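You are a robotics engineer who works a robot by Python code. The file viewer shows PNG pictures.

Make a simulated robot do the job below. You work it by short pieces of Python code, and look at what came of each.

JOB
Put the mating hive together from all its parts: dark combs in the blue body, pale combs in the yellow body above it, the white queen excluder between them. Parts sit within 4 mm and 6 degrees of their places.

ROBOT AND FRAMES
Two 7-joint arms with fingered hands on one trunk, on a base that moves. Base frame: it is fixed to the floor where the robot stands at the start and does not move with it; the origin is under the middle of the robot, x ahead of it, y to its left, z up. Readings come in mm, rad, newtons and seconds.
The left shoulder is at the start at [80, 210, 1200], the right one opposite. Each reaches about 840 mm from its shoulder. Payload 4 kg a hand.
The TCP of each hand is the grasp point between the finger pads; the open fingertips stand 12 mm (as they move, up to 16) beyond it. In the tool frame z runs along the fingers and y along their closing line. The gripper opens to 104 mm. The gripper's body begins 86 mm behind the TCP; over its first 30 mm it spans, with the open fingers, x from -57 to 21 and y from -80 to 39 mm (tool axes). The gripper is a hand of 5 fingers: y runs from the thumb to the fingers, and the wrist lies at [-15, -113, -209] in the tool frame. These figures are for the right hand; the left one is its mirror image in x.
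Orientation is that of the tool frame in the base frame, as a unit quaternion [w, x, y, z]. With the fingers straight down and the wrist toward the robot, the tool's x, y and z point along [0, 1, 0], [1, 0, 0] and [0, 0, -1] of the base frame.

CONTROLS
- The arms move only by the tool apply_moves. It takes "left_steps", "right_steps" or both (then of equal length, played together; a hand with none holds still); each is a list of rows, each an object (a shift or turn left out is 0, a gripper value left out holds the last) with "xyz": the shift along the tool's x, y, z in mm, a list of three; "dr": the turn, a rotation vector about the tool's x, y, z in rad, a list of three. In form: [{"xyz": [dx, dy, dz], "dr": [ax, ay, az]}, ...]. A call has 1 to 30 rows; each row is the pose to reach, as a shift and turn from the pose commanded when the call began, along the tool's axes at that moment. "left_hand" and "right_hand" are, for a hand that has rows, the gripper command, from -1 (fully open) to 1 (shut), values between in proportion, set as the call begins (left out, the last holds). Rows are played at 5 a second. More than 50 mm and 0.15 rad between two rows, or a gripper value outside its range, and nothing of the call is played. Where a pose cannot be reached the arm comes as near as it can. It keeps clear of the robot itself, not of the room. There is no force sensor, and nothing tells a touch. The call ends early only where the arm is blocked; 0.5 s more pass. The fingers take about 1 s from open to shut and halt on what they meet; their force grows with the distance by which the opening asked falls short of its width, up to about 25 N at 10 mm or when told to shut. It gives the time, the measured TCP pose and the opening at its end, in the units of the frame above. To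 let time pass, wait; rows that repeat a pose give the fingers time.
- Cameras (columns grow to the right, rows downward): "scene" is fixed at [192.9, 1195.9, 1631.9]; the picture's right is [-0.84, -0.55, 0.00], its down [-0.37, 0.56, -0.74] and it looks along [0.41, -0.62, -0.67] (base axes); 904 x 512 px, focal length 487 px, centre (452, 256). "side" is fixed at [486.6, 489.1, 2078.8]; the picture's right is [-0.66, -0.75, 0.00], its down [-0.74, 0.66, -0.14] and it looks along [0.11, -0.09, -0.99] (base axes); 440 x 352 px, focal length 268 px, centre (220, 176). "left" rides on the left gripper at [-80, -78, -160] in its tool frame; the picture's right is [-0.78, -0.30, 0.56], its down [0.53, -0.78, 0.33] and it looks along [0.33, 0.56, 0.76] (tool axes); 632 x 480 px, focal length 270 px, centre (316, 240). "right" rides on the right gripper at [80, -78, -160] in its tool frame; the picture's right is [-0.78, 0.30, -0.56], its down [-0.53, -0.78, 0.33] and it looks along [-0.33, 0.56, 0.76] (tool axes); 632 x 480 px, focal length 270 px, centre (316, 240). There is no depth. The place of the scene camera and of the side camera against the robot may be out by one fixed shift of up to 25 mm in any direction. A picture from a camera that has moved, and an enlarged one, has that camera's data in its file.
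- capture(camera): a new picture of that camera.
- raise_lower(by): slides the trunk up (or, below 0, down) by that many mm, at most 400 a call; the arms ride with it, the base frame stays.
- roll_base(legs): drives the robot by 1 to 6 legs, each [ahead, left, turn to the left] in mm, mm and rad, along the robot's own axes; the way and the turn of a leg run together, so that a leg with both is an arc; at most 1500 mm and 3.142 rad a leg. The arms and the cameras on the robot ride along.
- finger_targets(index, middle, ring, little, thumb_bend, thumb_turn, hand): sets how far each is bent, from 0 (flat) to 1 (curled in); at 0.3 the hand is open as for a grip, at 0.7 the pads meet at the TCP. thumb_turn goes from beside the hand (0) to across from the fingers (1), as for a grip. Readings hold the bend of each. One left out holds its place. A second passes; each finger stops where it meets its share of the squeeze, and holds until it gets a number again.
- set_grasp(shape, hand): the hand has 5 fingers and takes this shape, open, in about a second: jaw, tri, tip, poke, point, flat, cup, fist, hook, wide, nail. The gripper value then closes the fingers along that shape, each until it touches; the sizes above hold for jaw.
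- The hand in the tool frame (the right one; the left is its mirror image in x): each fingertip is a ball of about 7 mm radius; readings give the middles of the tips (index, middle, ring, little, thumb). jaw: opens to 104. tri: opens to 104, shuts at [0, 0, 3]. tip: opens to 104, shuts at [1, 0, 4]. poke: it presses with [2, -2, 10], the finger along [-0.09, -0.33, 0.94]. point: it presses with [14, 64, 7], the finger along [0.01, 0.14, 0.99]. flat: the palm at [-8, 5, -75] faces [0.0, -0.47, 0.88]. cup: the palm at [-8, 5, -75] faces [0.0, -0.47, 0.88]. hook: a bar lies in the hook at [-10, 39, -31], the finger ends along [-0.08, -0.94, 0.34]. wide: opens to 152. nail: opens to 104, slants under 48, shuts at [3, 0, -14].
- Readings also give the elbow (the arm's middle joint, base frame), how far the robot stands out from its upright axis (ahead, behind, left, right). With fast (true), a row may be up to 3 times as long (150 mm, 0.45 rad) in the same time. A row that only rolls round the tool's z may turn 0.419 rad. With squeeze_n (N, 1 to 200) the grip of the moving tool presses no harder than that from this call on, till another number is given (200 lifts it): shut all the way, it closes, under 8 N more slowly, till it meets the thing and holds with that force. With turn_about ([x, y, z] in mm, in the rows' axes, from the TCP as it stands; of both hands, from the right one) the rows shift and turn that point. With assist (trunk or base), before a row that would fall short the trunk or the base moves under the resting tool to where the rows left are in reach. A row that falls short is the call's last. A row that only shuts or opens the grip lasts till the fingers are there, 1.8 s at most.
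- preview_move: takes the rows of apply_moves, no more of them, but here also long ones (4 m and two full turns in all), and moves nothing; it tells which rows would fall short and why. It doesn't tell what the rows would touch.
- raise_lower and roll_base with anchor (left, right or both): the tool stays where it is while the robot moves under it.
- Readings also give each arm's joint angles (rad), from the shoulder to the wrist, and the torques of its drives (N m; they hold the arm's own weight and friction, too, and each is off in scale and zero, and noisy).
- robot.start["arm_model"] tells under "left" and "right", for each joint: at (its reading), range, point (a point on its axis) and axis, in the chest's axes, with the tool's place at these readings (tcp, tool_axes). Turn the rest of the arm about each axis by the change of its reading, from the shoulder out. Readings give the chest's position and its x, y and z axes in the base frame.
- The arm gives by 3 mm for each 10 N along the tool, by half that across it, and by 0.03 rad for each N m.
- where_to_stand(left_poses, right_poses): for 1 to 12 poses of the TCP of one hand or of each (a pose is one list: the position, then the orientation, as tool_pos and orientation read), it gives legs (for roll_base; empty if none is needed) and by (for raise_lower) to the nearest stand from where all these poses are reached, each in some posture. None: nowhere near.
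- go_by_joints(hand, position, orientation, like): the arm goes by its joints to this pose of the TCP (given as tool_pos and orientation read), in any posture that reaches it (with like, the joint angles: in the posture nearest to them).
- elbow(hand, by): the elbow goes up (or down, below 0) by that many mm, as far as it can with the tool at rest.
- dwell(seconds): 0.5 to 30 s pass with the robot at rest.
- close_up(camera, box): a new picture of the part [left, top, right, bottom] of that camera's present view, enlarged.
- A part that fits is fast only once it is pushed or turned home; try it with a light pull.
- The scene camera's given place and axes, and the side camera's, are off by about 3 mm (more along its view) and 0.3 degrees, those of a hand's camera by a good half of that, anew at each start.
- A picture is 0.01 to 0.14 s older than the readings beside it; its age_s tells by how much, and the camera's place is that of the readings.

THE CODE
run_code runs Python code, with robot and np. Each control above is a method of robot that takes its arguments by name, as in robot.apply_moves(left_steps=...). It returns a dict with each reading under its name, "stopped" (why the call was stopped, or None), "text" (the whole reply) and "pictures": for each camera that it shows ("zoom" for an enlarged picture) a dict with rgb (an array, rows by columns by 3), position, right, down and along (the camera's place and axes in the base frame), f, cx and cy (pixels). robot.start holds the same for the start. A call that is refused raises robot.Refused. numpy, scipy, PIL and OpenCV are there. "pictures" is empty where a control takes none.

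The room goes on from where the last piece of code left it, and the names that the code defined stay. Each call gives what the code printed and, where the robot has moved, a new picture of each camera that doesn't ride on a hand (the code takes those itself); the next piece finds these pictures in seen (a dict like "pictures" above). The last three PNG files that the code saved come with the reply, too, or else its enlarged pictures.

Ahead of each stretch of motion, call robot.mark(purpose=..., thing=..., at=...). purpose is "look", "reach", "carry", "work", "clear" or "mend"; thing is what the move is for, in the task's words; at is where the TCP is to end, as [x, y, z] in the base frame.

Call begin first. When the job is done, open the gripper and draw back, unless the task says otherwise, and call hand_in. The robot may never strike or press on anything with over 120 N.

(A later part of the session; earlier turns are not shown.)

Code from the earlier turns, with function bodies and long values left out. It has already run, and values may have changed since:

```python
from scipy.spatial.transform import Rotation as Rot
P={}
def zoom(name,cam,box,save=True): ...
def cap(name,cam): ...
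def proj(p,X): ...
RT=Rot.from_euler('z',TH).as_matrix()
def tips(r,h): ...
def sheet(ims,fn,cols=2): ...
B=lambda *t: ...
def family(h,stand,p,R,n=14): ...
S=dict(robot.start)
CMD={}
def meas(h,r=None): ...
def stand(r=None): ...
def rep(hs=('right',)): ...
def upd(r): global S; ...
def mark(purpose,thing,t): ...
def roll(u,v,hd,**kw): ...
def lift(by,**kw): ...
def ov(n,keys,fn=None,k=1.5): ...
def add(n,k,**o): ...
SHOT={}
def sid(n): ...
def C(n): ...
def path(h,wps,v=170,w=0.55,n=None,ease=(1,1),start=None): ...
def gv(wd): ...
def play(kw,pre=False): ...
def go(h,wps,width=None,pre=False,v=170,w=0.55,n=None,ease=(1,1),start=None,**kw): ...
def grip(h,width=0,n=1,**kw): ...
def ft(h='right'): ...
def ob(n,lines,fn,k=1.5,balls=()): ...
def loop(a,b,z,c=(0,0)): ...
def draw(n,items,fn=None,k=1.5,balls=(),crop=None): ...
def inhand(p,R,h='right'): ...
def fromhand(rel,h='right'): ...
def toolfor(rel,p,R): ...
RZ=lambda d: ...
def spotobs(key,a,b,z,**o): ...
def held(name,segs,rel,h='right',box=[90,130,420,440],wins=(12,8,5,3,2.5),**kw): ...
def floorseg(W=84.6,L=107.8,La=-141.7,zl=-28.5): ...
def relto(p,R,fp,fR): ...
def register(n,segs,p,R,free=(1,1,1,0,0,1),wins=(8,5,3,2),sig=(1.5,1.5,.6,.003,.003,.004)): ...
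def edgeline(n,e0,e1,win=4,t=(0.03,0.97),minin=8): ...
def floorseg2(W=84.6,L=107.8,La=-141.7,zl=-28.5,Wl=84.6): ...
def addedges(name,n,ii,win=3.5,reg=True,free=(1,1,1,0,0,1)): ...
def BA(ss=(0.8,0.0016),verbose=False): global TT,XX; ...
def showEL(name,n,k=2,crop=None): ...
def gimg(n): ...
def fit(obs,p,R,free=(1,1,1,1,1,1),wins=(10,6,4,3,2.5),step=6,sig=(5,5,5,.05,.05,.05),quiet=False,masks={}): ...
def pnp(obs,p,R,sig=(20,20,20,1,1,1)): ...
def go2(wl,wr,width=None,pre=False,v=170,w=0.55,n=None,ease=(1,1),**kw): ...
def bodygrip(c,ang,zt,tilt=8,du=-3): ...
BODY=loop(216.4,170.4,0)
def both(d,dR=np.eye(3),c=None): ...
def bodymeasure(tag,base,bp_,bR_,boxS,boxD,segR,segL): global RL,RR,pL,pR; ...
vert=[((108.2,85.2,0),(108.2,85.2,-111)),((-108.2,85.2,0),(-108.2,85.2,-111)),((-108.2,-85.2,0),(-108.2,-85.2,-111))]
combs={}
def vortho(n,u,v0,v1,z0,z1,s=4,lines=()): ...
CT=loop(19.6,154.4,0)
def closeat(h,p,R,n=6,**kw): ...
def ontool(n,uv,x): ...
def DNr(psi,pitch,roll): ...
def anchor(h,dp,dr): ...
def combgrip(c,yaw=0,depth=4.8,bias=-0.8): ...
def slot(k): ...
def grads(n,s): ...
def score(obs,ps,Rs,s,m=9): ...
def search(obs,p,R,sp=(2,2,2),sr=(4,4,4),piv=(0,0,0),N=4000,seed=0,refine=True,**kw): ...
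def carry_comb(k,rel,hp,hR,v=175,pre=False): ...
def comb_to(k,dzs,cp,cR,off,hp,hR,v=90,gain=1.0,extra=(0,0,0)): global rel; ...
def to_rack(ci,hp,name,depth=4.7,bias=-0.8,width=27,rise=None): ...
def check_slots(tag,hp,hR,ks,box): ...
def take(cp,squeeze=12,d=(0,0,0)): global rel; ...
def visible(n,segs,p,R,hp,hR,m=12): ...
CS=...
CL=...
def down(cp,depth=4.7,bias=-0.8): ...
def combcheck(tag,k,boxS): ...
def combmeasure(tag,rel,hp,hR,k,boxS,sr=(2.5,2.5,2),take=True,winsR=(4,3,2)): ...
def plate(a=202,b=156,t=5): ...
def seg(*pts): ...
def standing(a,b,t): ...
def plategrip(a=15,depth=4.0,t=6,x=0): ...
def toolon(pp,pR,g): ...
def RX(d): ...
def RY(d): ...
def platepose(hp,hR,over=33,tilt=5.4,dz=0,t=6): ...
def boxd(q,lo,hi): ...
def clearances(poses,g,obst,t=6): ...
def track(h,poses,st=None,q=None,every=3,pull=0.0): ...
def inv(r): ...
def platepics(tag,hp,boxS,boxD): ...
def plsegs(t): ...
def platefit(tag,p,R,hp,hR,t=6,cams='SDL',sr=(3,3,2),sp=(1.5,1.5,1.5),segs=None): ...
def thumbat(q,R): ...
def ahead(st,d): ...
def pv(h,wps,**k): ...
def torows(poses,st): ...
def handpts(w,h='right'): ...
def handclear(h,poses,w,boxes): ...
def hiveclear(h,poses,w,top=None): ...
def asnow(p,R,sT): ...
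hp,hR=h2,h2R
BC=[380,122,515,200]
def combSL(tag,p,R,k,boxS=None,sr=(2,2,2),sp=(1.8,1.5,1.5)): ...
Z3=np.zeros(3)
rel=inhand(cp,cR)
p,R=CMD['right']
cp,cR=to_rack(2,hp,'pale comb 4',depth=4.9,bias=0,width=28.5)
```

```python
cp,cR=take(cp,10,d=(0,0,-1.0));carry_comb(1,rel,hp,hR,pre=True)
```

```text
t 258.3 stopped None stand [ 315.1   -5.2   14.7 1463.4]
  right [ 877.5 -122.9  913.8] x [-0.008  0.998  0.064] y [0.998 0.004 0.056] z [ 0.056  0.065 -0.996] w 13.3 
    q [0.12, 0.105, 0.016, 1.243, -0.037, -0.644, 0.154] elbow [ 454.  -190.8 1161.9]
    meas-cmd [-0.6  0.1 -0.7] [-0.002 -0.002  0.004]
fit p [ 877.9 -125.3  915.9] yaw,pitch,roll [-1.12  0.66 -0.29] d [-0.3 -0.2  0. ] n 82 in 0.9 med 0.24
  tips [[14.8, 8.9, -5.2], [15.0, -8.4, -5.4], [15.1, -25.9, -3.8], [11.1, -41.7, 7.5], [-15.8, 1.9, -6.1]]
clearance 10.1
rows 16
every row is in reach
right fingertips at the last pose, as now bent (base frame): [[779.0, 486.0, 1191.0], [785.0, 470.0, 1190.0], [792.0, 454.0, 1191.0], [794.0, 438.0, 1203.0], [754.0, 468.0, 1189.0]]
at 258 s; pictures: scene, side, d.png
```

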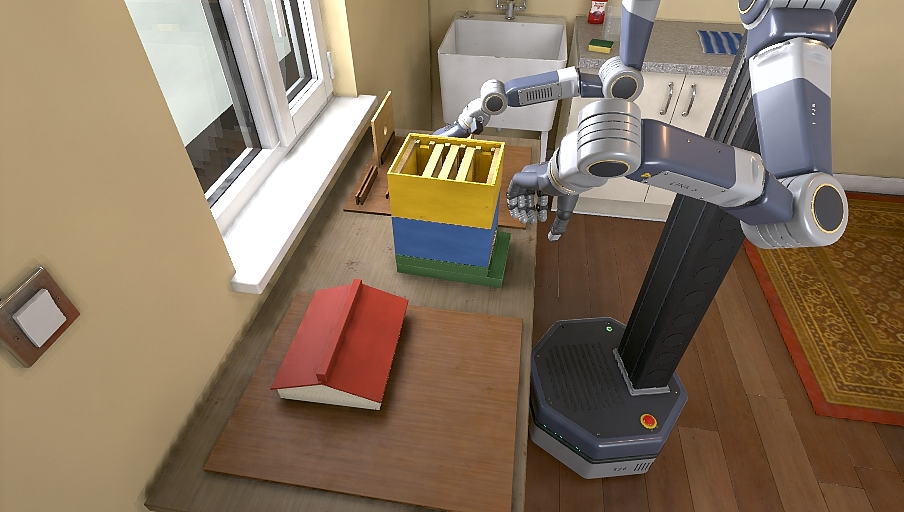

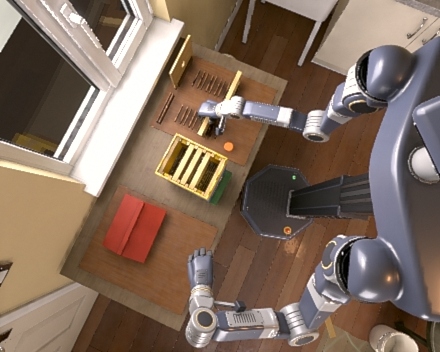

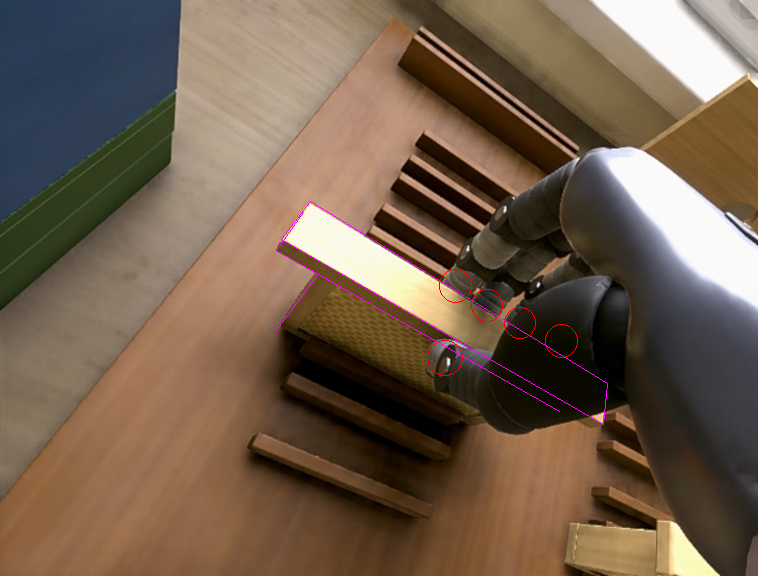

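```python
mark('carry','pale comb 4',toolfor(rel,slot(1),hR)[0]); carry_comb(1,rel,hp,hR); rep(['right'])
cp,cR=combSL('82',*fromhand(rel),1,[370,65,520,200])
```

```text
clearance 10.1
rows 16
t 262.0 stopped None stand [ 315.1   -5.2   14.7 1464.3]
  right [ 894.   114.5 1194.4] x [0.02  0.998 0.065] y [ 0.997 -0.025  0.07 ] z [ 0.071  0.063 -0.995] w 15.4 
    q [-0.321, 0.703, -0.213, 1.426, -0.312, -1.553, 0.738] elbow [ 597.3  -98.1 1222.1]
    meas-cmd [-1.5  1.1  0.2] [-0.006 -0.003 -0.   ]
fit p [ 824.   115.5 1099. ] yaw,pitch,roll [-2.48  0.    0.  ] d [ 0.1  0.5 -0. ] n 223 in 0.83 med 0.22
fit p [ 895.5  111.3 1196.3] yaw,pitch,roll [-5.78 -2.48  0.54] d [ 0.8 -0.5 -0.3] n 350 in 0.82 med 0.38
by hand [  0.5   0.3 112.3] | comb - slot [  1.8  -0.5 112.1] yaw,pitch,roll [-3.2 -2.5  0.5] ends [array([  6.5,  -0.6, 112.8]), array([ -2.1,  -0.3, 111.4])]
tips [[12.7, 10.3, -5.7], [13.0, -5.9, -5.3], [13.3, -23.9, -2.9], [12.2, -40.2, 7.7], [-18.9, 2.5, -5.4]] J6 0.92
at 262 s; pictures: scene, side, a.png
```

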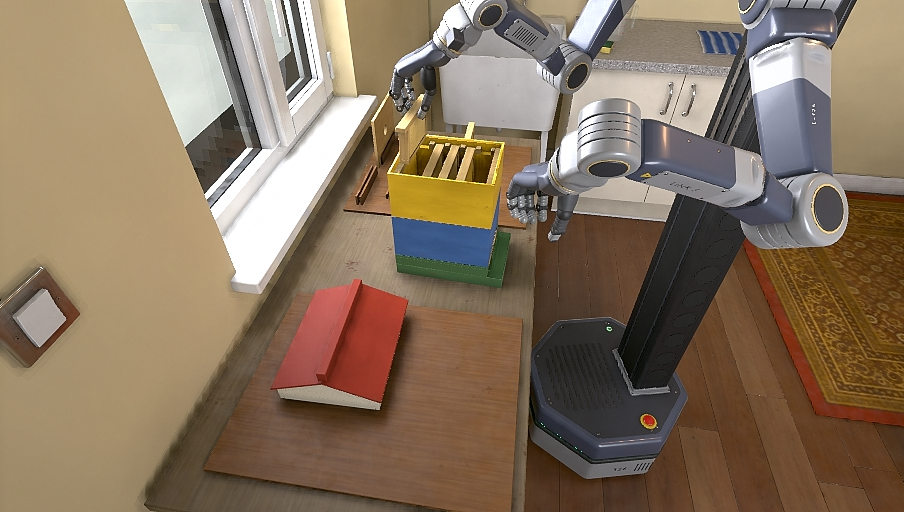

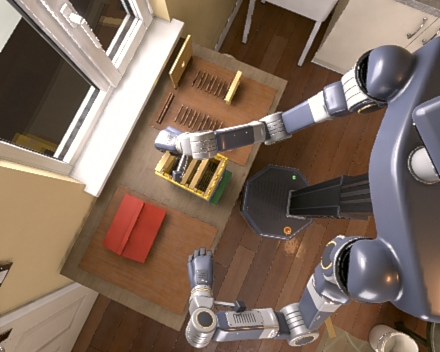

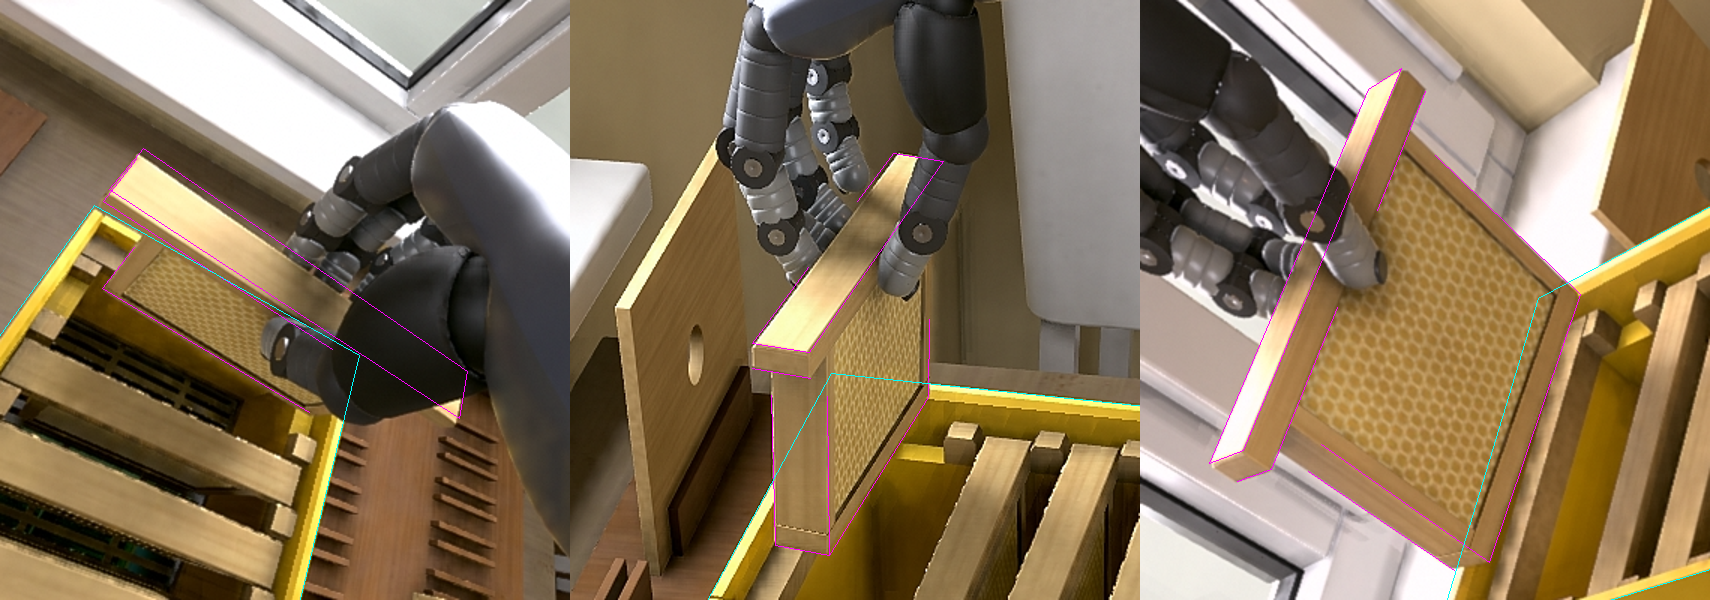

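```python
comb_to(1,[97,30],cp,cR,Z3,hp,hR); rep(['right'])
cp,cR=combSL('83',*fromhand(rel),1,[370,95,520,205],sr=(1,1,1.5))
```

```text
rows 7
t 264.2 stopped None stand [ 315.1   -5.2   14.7 1464.3]
  right [ 893.6  114.4 1110.5] x [-0.03   0.998  0.064] y [0.999 0.029 0.026] z [ 0.025  0.064 -0.998] w 15.1 
    q [-0.302, 0.586, -0.209, 1.319, -0.281, -1.346, 0.74] elbow [ 573.9 -117.3 1204.4]
    meas-cmd [ 0.3 -0.1 -1.6] [-0.002 -0.004 -0.003]
fit p [ 824.   115.5 1098.9] yaw,pitch,roll [-2.49  0.    0.  ] d [ 0.2  0.5 -0.1] n 211 in 0.86 med 0.24
fit p [ 895.   110.9 1113.8] yaw,pitch,roll [-1.21 -2.42  0.42] d [0.4 0.2 0.1] n 194 in 0.77 med 0.47
by hand [ 1.5 -0.6 28.1] | comb - slot [ 1.3 -0.9 29.6] yaw,pitch,roll [ 1.3 -2.4  0.4] ends [array([-0.2, -0.9, 30.1]), array([ 3.5, -0.8, 29. ])]
tips [[13.0, 10.3, -7.7], [13.3, -6.9, -7.1], [12.7, -23.9, -4.8], [11.7, -40.1, 5.9], [-17.8, 1.4, -6.6]] J6 0.71
at 264 s; pictures: scene, side, a.png
```

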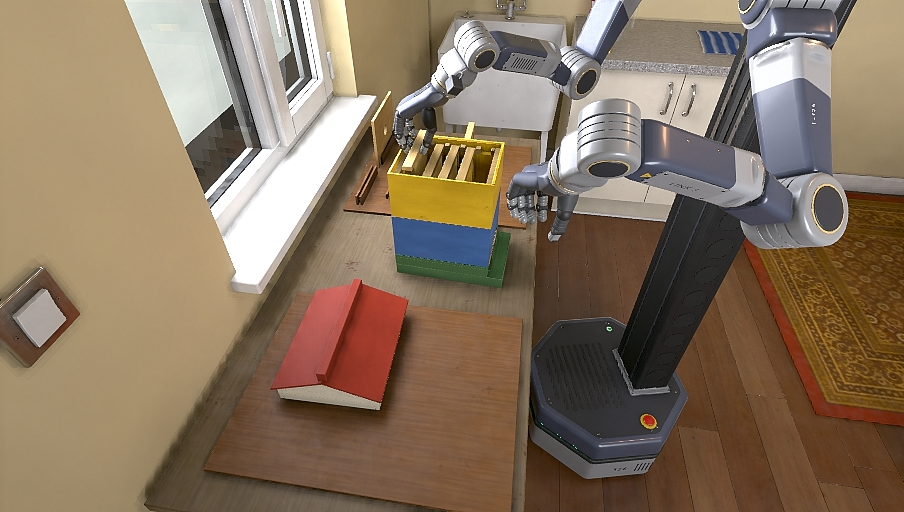

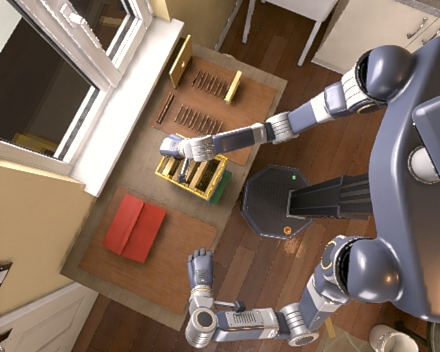

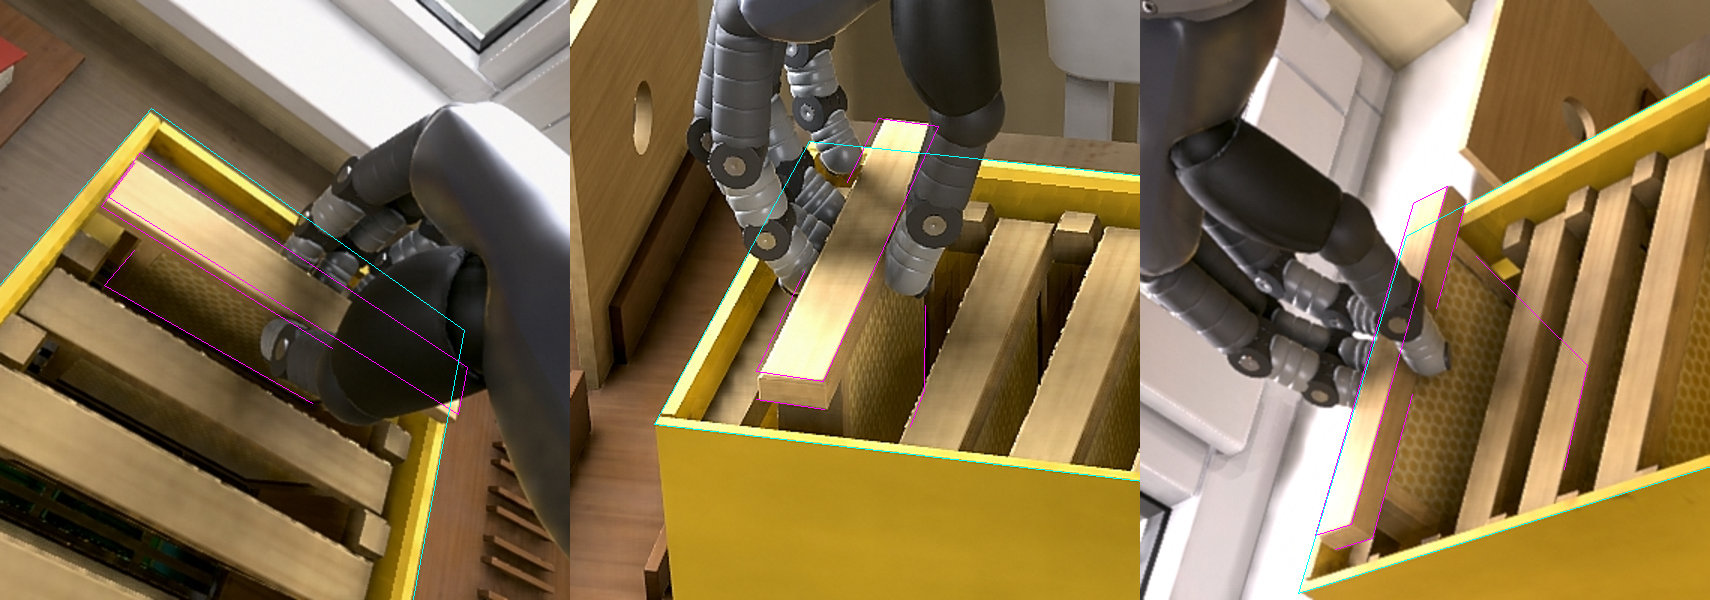

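```python
def barfit(tag,p,R,k,boxS=None):
    if boxS is not None:
        zoom('R'+tag,'right',[60,70,420,450]);zoom('S'+tag,'scene',boxS)
        c=cap('Lfull','left');q=proj(c,B(hp+[0,0,25]));zoom('L'+tag,'left',[max(0,q[0]-85),max(0,q[1]-80),q[0]+85,q[1]+70])
    SHOT.pop(sid('L'+tag),None);SHOT.pop(sid('R'+tag),None)
    register('L'+tag,BODY+[vert[1],vert[2]],hp,hR,wins=(6,4,3,2))
    sS=CS[:3]+seg([-9.8,77.2,0],[-9.8,10,0])+seg([-9.8,-15,0],[-9.8,-35,0])+CS[4:6];sL=seg([9.8,77.2,0],[9.8,25,0])+seg([9.8,-50,0],[9.8,-77.2,0],[-9.8,-77.2,0],[-9.8,-45,0])+seg([-9.8,0,0],[-9.8,77.2,0])+CL[3:7]
    obs={n+tag:visible(n+tag,sg,p,R,hp,hR) for n,sg in (('S',sS),('L',sL))}
    cp,cR=search(obs,p,R,piv=(0,0,-5),sp=(1.5,1.2,1.2),sr=(1,0.6,1.5))
    s=slot(k);e=hR.T@(cp-s);ang=Rot.from_matrix(hR.T@cR).as_euler('ZYX',degrees=True)
    print('by hand',np.round(hR.T@(p-s),1),'| comb - slot',np.round(e,1),'yaw,pitch,roll',np.round(ang,1),'ends',[np.round(hR.T@(cp+cR@[0,y,-9.3]-s)+[0,-y,9.3],1) for y in (77,-77)])
    print('tips',np.round((tips(S,'right')@RT-cp)@cR,1).tolist(),'J6',S['right_joint torques'][5])
    ims=[];obs['R'+tag]=CT
    for n in 'RSL':
        q=proj(C(n+tag),B(cp+[0,0,-5]));H,W=P[n+tag]['rgb'].shape[:2];x0=int(np.clip(q[0]-170,0,W-300));y0=int(np.clip(q[1]-150,0,H-300))
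        ims.append(draw(n+tag,[(obs[n+tag],cp,cR),(BODY,hp,hR)],None,k=2.1,crop=(x0,y0,x0+300,y0+300)))
    sheet(ims,'a.png',3)
    return cp,cR
cp,cR=barfit('83',*fromhand(rel),1)
```

```text
fit p [ 824.   115.5 1098.9] yaw,pitch,roll [-2.49  0.    0.  ] d [ 0.2  0.5 -0.1] n 211 in 0.86 med 0.24
fit p [ 893.7  111.2 1113.9] yaw,pitch,roll [-1.67  1.64  0.3 ] d [ 0.1 -0.  -0. ] n 137 in 0.88 med 0.26
by hand [ 1.5 -0.6 28.1] | comb - slot [-0.  -0.7 29.7] yaw,pitch,roll [0.9 1.6 0.3] ends [array([-1.4, -0.7, 30.1]), array([ 0.9, -0.6, 29.3])]
tips [[14.7, 10.1, -6.9], [15.1, -7.0, -6.3], [14.5, -24.0, -4.0], [12.9, -40.3, 6.6], [-16.0, 1.0, -7.9]] J6 0.71
at 264 s; pictures: a.png
```

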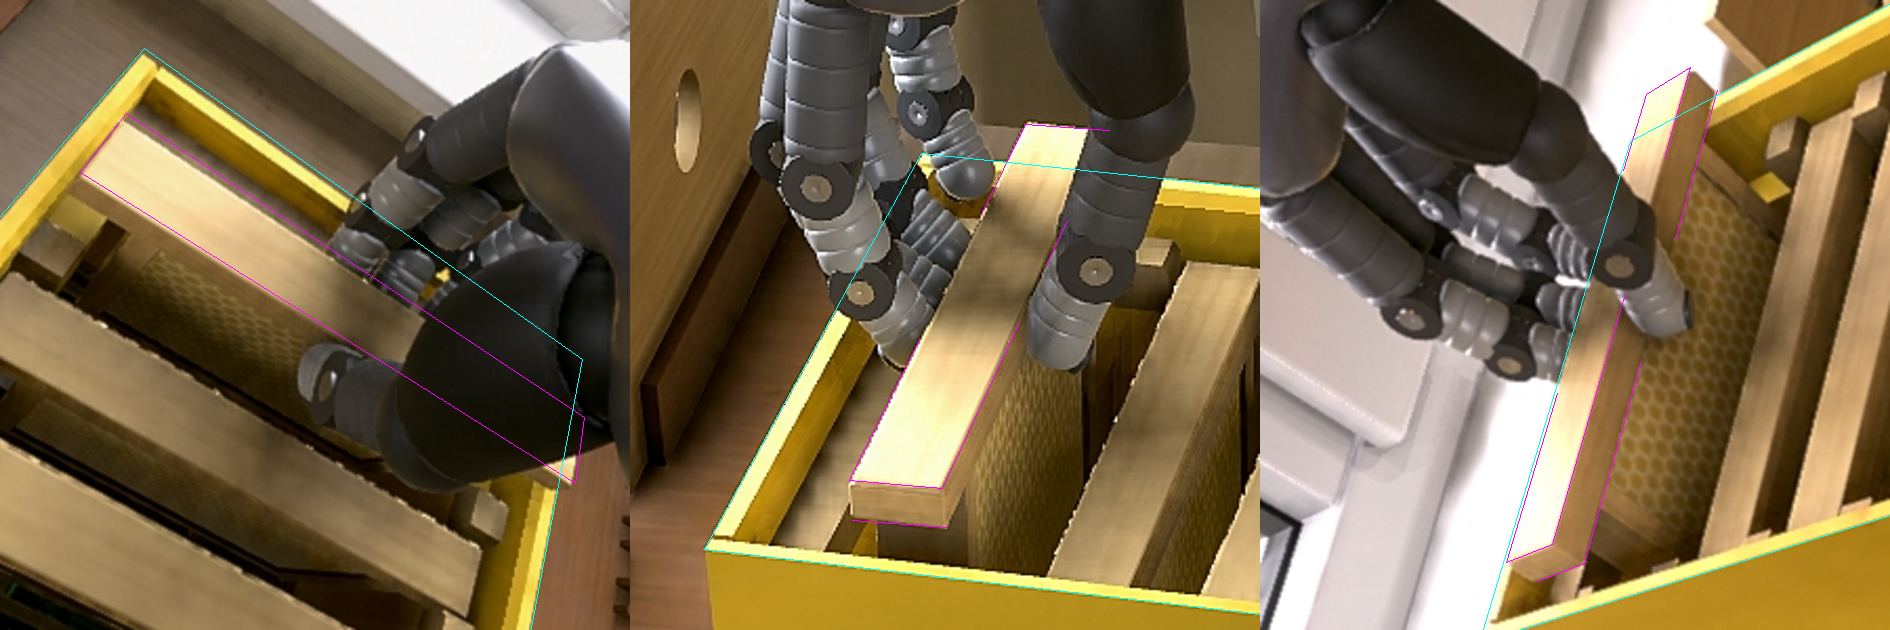

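```python
rel=inhand(cp,cR);p,R=CMD['right'];go('right',[(p+[0.2,0.6,-8.6],RZ(-0.8)@R)],v=30,start=CMD['right'],n=2);rep(['right'])
cp,cR=barfit('84',*fromhand(rel),1,[370,95,520,205])
```

```text
rows 2
t 265.0 stopped None stand [ 315.1   -5.2   14.7 1464.3]
  right [ 892.5  114.2 1101.5] x [-0.021  0.998  0.063] y [1.    0.02  0.024] z [ 0.023  0.063 -0.998] w 15.2 
    q [-0.305, 0.579, -0.209, 1.299, -0.29, -1.326, 0.759] elbow [ 568.2 -116.  1200.8]
    meas-cmd [-1.  -0.9 -2. ] [-0.003 -0.002  0.002]
fit p [ 824.   115.6 1098.9] yaw,pitch,roll [-2.49  0.    0.  ] d [ 0.1  0.6 -0.1] n 224 in 0.84 med 0.24
fit p [ 894.   112.1 1105.1] yaw,pitch,roll [-2.24  1.43  0.2 ] d [-0.  -0.2 -0.1] n 132 in 0.79 med 0.4
by hand [-1.1 -1.  20.7] | comb - slot [ 0.3  0.2 20.9] yaw,pitch,roll [0.3 1.4 0.2] ends [array([-0.4,  0.2, 21.2]), array([ 0.4,  0.2, 20.6])]
tips [[13.2, 9.0, -7.2], [13.6, -8.2, -6.6], [13.1, -25.2, -4.3], [11.5, -41.5, 6.2], [-17.5, -0.2, -8.0]] J6 0.8
at 265 s; pictures: scene, side, a.png
```

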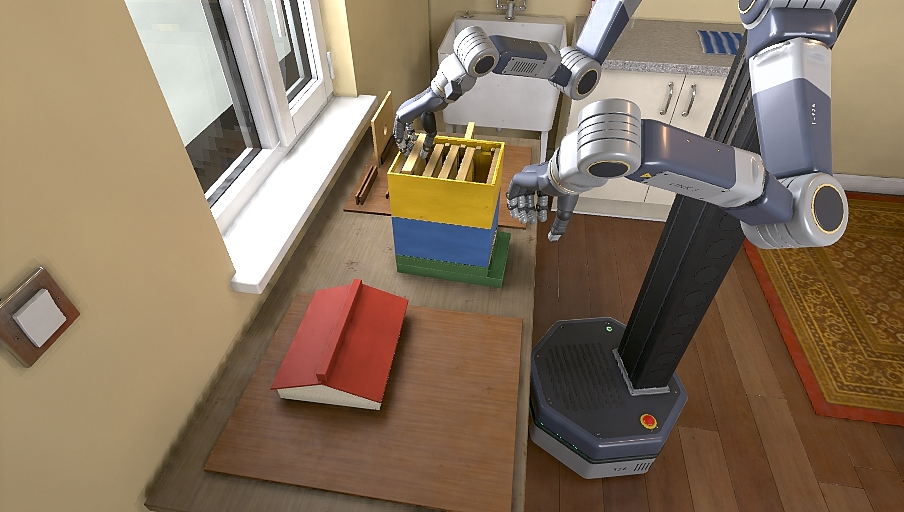

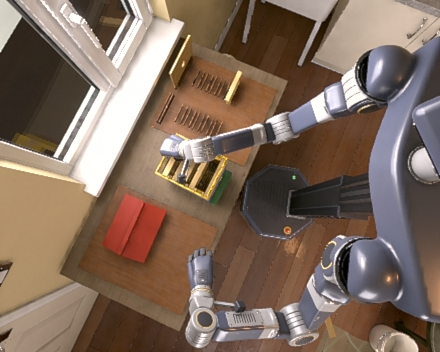

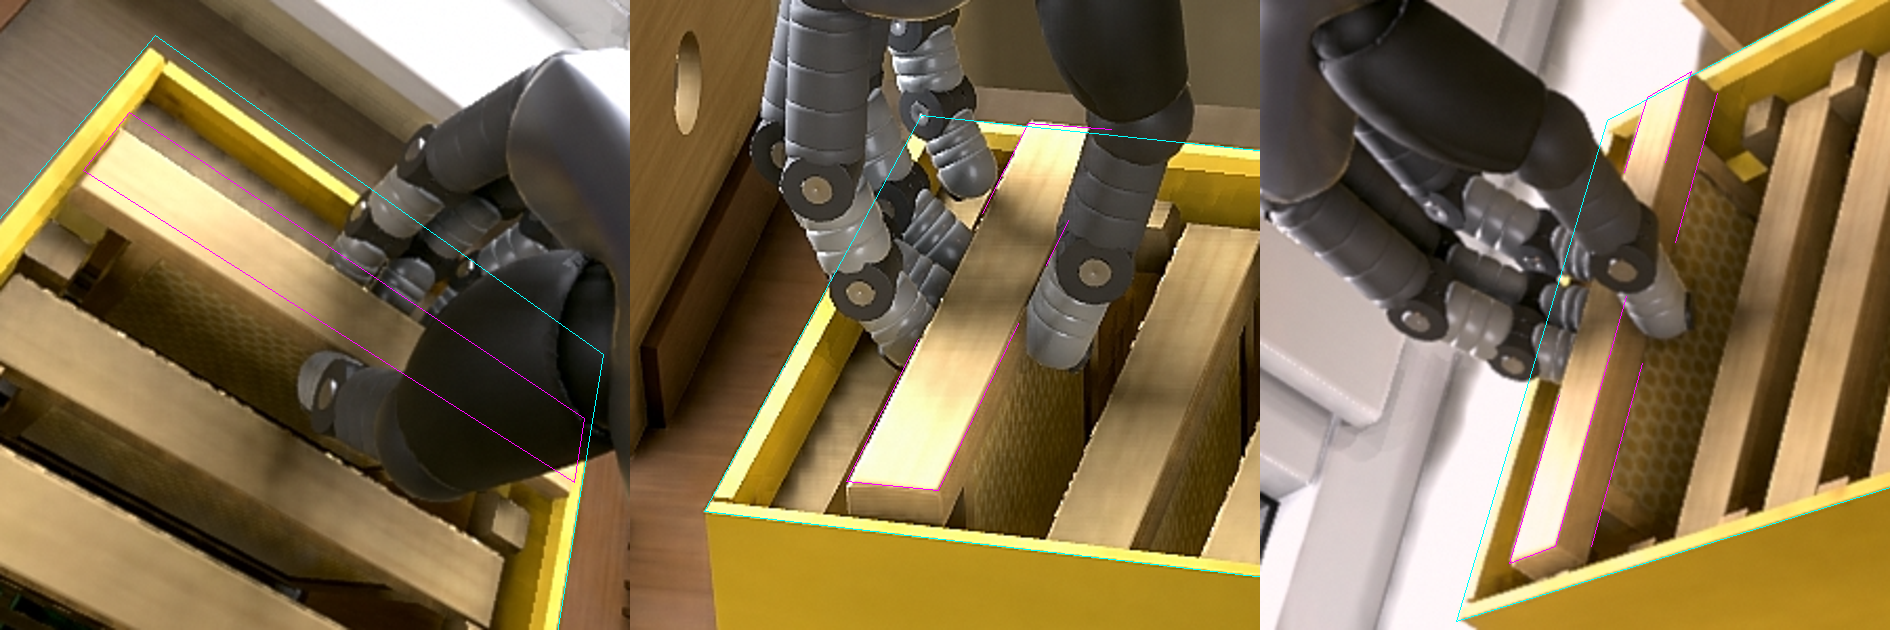

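```python
mark('clear','pale comb 4',meas('right')[0]+[0,0,30]); grip('right',width=25,n=2); rep(['right']); print(S['right_joint torques'])
check_slots('85',hp,hR,[1,2,3,4],BC)
zoom('R85','right',[60,70,420,450]);draw('R85',[(CT,slot(1),hR),(BODY,hp,hR)],'d.png',k=1.3)
```

```text
t 266.5 stopped None stand [ 315.1   -5.2   14.7 1464.3]
  right [ 892.6  114.3 1102. ] x [-0.021  0.998  0.063] y [1.    0.02  0.024] z [ 0.023  0.063 -0.998] w 26.8 
    q [-0.305, 0.581, -0.209, 1.299, -0.29, -1.326, 0.759] elbow [ 568.2 -116.  1200.8]
    meas-cmd [-0.8 -0.8 -1.5] [-0.003 -0.002  0.002]
[-0.4, 12.41, 0.63, 5.58, -0.45, 0.73, 0.02]
at 267 s; pictures: scene, side, e.png, d.png
```

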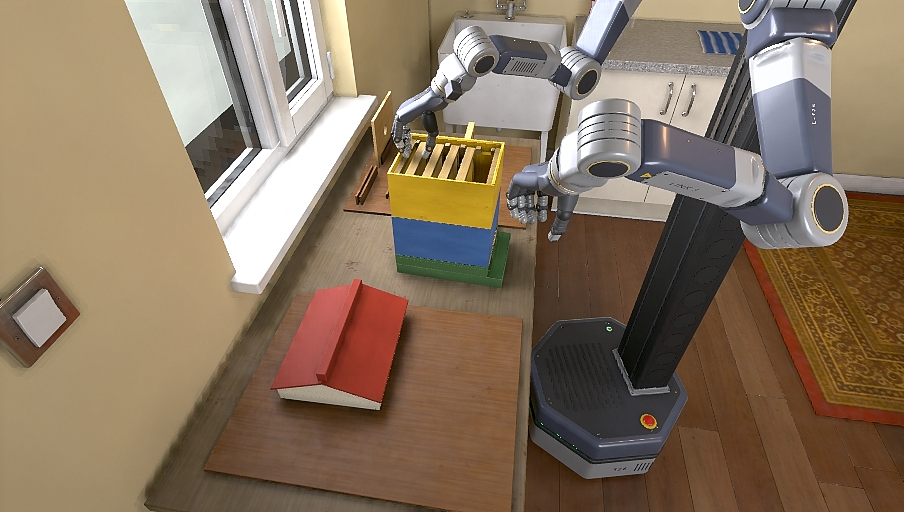

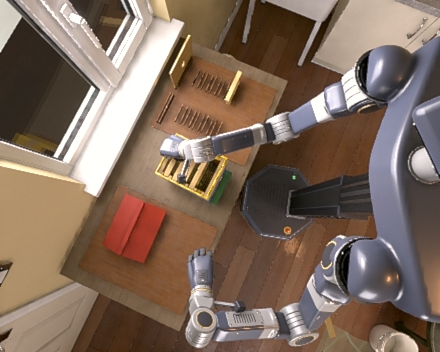

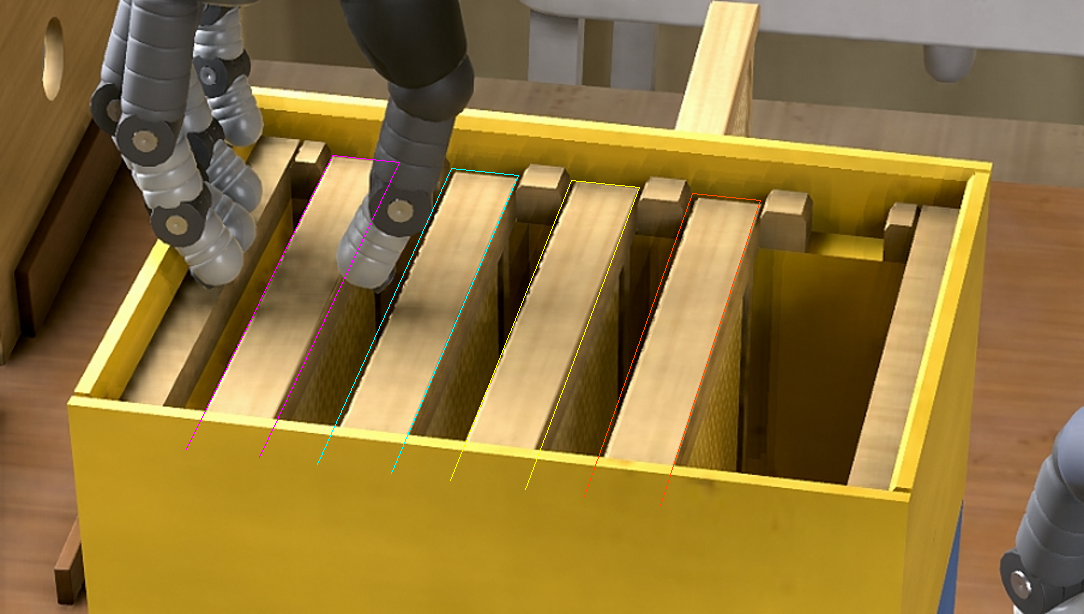

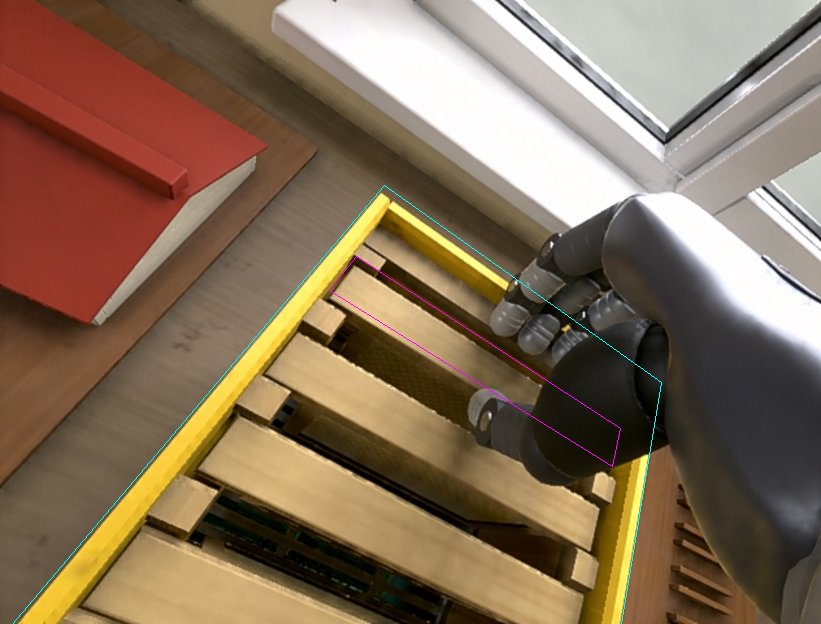

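```python
cp,cR=to_rack(6,hp,'pale comb 5',depth=4.9,bias=0,width=28.5)
if np.linalg.norm((cp-combs[6])[:2])<3.5:
    e=down(cp,depth=4.9,bias=0)
```

```text
rows 15
t 270.5 stopped None stand [ 315.1   -5.2   14.7 1463.6]
  right [ 834.9 -325.7  945.5] x [-0.001  0.998  0.061] y [ 0.999 -0.003  0.054] z [ 0.054  0.061 -0.997] w 30.5 
    q [0.503, 0.101, 0.34, 1.358, 0.478, -0.932, -0.761] elbow [ 456.7 -184.6 1162.7]
    meas-cmd [ 1.  -2.3 -2. ] [-0.003 -0.003 -0.001]
fit p [ 834.6 -325.9  916.1] yaw,pitch,roll [ 0.3   0.04 -0.04] d [0.  0.1 0. ] n 88 in 0.85 med 0.48
rows 5
t 271.8 stopped None stand [ 315.1   -5.2   14.7 1463.6]
  right [ 833.3 -324.3  916.4] x [-0.001  0.998  0.061] y [ 0.999 -0.003  0.054] z [ 0.054  0.061 -0.997] w 30.5 
    q [0.506, 0.11, 0.344, 1.25, 0.518, -0.845, -0.831] elbow [ 460.7 -188.6 1162. ]
    meas-cmd [-0.8 -0.5  0.9] [-0.003 -0.003 -0.001]
  off target [-1.   0.3  1.2] J6 0.67 tips [[20.5, 7.8, -1.9], [21.3, -9.4, -3.4], [20.8, -26.3, -0.9], [22.7, -42.2, 11.2], [-22.8, 1.4, -2.5]]
at 272 s; pictures: scene, side, d.png
```

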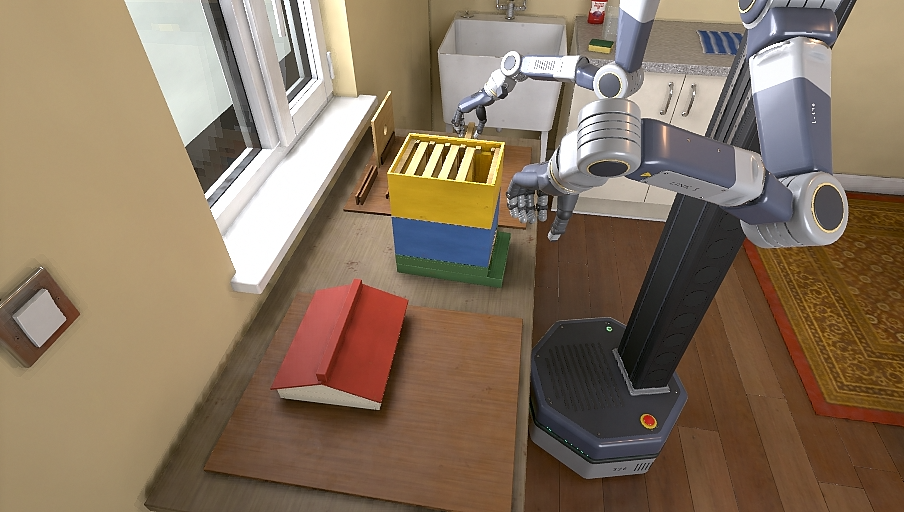

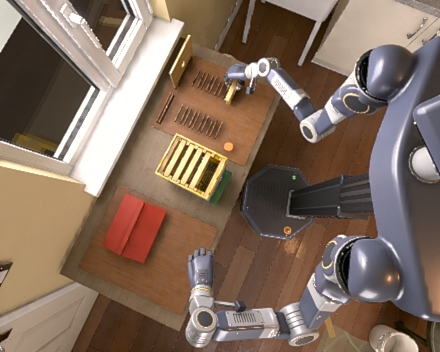

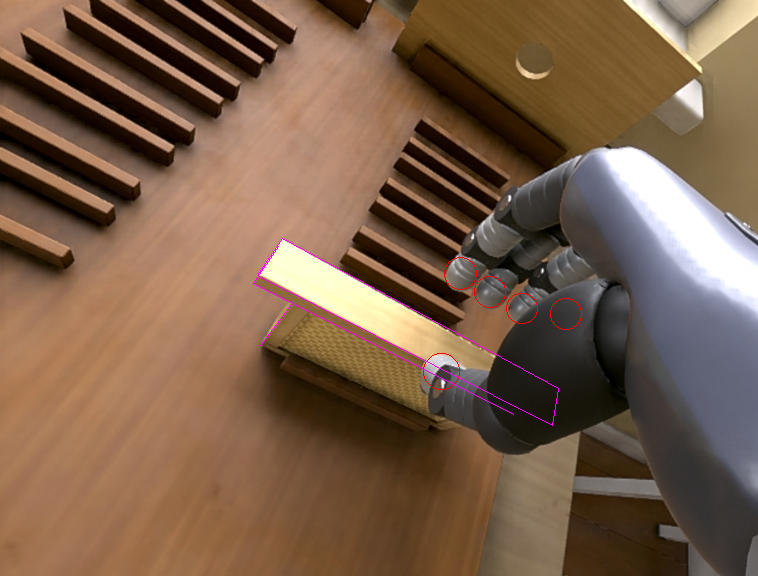

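```python
cp,cR=take(cp,10,d=(0.5,0,-1.1));carry_comb(5,rel,hp,hR,pre=True)
```

```text
t 273.3 stopped None stand [ 315.1   -5.2   14.7 1463.6]
  right [ 834.8 -324.6  914.3] x [-0.     0.998  0.059] y [ 0.999 -0.003  0.05 ] z [ 0.05   0.058 -0.997] w 16.5 
    q [0.508, 0.113, 0.344, 1.241, 0.518, -0.843, -0.836] elbow [ 460.8 -187.4 1163.2]
    meas-cmd [ 0.2 -0.9 -0.1] [-0.005  0.    -0.001]
fit p [ 833.7 -325.7  916.1] yaw,pitch,roll [-0.87  1.57 -0.68] d [-0.6 -0.1  0. ] n 82 in 0.94 med 0.31
  tips [[14.8, 7.6, -3.6], [14.9, -9.9, -5.7], [15.5, -26.4, -2.5], [11.4, -42.0, 8.3], [-14.4, 1.2, -5.9]]
clearance 10.1
rows 20
every row is in reach
right fingertips at the last pose, as now bent (base frame): [[648.0, 431.0, 1192.0], [654.0, 416.0, 1191.0], [661.0, 400.0, 1194.0], [663.0, 384.0, 1204.0], [622.0, 414.0, 1190.0]]
at 273 s; pictures: scene, side, d.png
```

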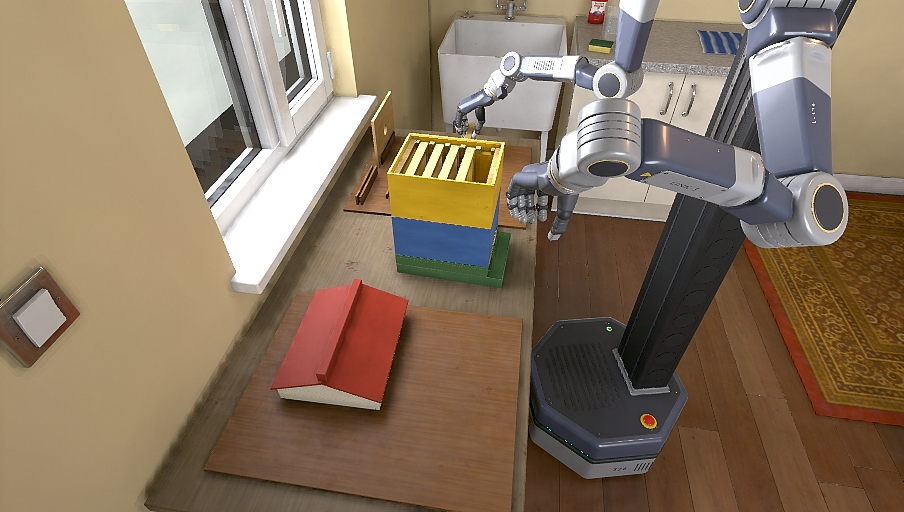

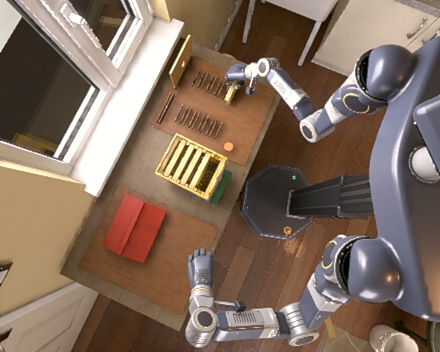

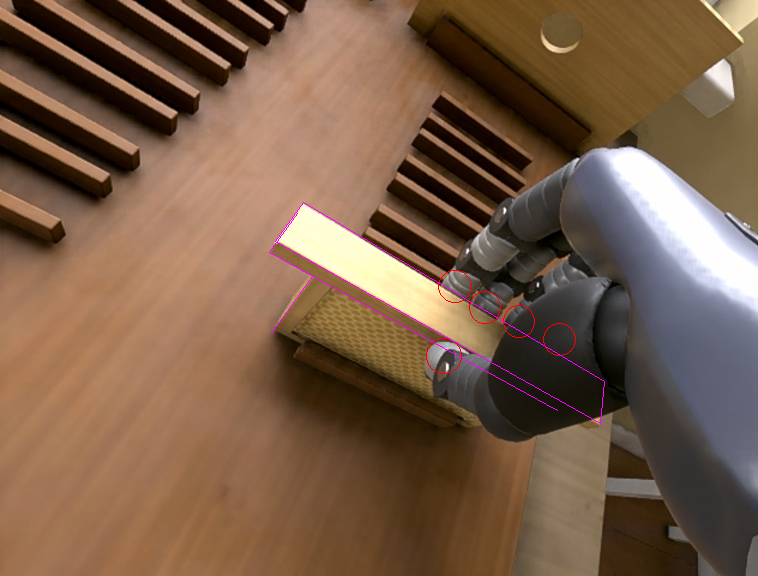

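```python
mark('carry','pale comb 5',toolfor(rel,slot(5),hR)[0]); carry_comb(5,rel,hp,hR); rep(['right'])
cp,cR=combSL('86',*fromhand(rel),5,[400,65,550,200])
```

```text
clearance 10.1
rows 20
t 278.3 stopped None stand [ 315.1   -5.2   14.7 1463.9]
  right [ 756.5  117.8 1195.8] x [0.025 0.997 0.074] y [ 0.996 -0.031  0.083] z [ 0.085  0.072 -0.994] w 15.6 
    q [-0.48, 0.478, -0.339, 1.812, -0.461, -1.812, 0.906] elbow [ 538.9 -111.9 1188.5]
    meas-cmd [ 1.9 -0.6  0.1] [-0.001 -0.005  0.001]
fit p [ 824.5  115.4 1098.5] yaw,pitch,roll [-2.42  0.    0.  ] d [ 0.7  0.4 -0.5] n 203 in 0.84 med 0.45
fit p [ 755.4  116.7 1198.7] yaw,pitch,roll [-2.41 -2.67  2.24] d [ 0.3  0.1 -0.2] n 328 in 0.8 med 0.49
by hand [  1.5  -1.2 113.4] | comb - slot [  1.6  -1.3 114.5] yaw,pitch,roll [ 0.1 -2.7  2.2] ends [array([  1.7,  -1. , 117.5]), array([  2.3,  -0.9, 111.5])]
tips [[13.5, 8.0, -6.4], [14.6, -9.7, -6.9], [15.2, -26.5, -3.3], [10.7, -40.7, 8.4], [-16.7, 0.4, -6.5]] J6 0.71
at 278 s; pictures: scene, side, a.png
```

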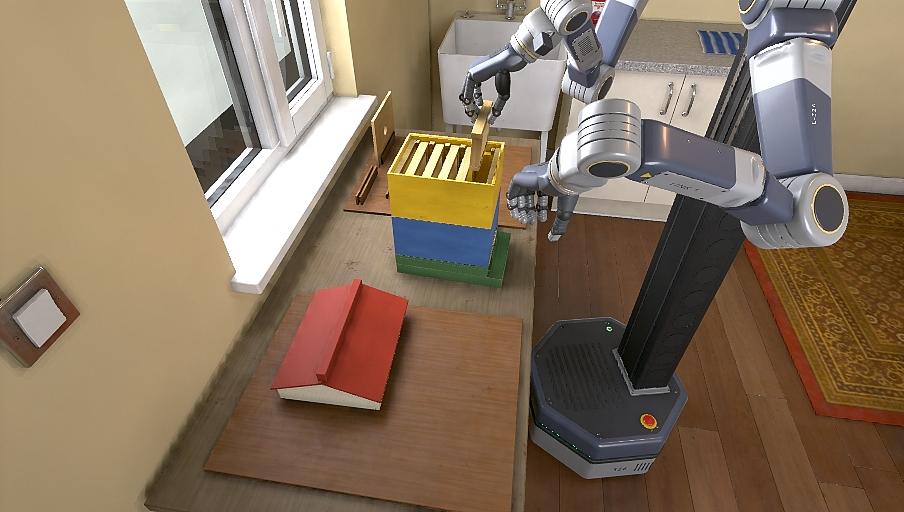

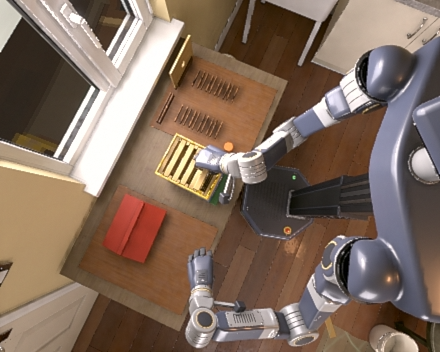

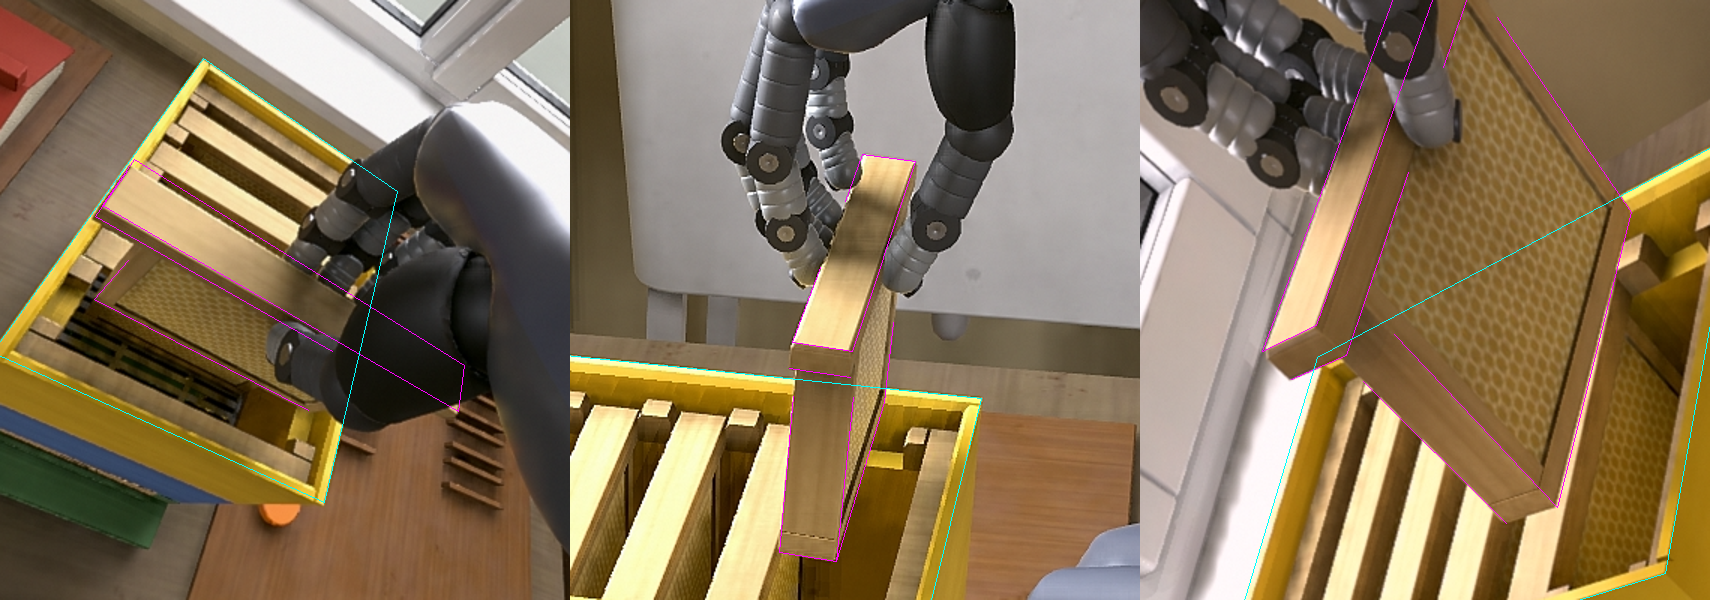

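```python
comb_to(5,[97,29],cp,cR,Z3,hp,hR); rep(['right'])
cp,cR=barfit('87',*fromhand(rel),5,[400,95,550,205])
```

```text
rows 7
t 280.2 stopped None stand [ 315.1   -5.2   14.7 1463.9]
  right [ 753.1  118.2 1107.6] x [0.035 0.999 0.034] y [ 0.999 -0.037  0.033] z [ 0.034  0.033 -0.999] w 15.3 
    q [-0.475, 0.344, -0.34, 1.663, -0.471, -1.621, 1.007] elbow [ 512.9 -137.7 1173.1]
    meas-cmd [ 0.5 -1.6 -2.5] [-0.003 -0.002 -0.004]
fit p [ 824.5  115.1 1098.2] yaw,pitch,roll [-2.46  0.    0.  ] d [ 0.7  0.1 -0.8] n 219 in 0.89 med 0.27
fit p [ 753.2  117.7 1111.7] yaw,pitch,roll [-3.53  0.23 -0.57] d [ 0.1 -0.2 -0.1] n 155 in 0.66 med 0.52
by hand [-1.7 -1.  26.4] | comb - slot [-0.7 -0.4 27.5] yaw,pitch,roll [-1.   0.2 -0.6] ends [array([ 0.6, -0.5, 26.8]), array([-2. , -0.5, 28.3])]
tips [[13.8, 7.3, -7.3], [14.0, -10.3, -8.2], [14.5, -26.8, -4.6], [10.2, -41.2, 7.0], [-17.8, -0.4, -7.6]] J6 0.57
at 280 s; pictures: scene, side, a.png
```

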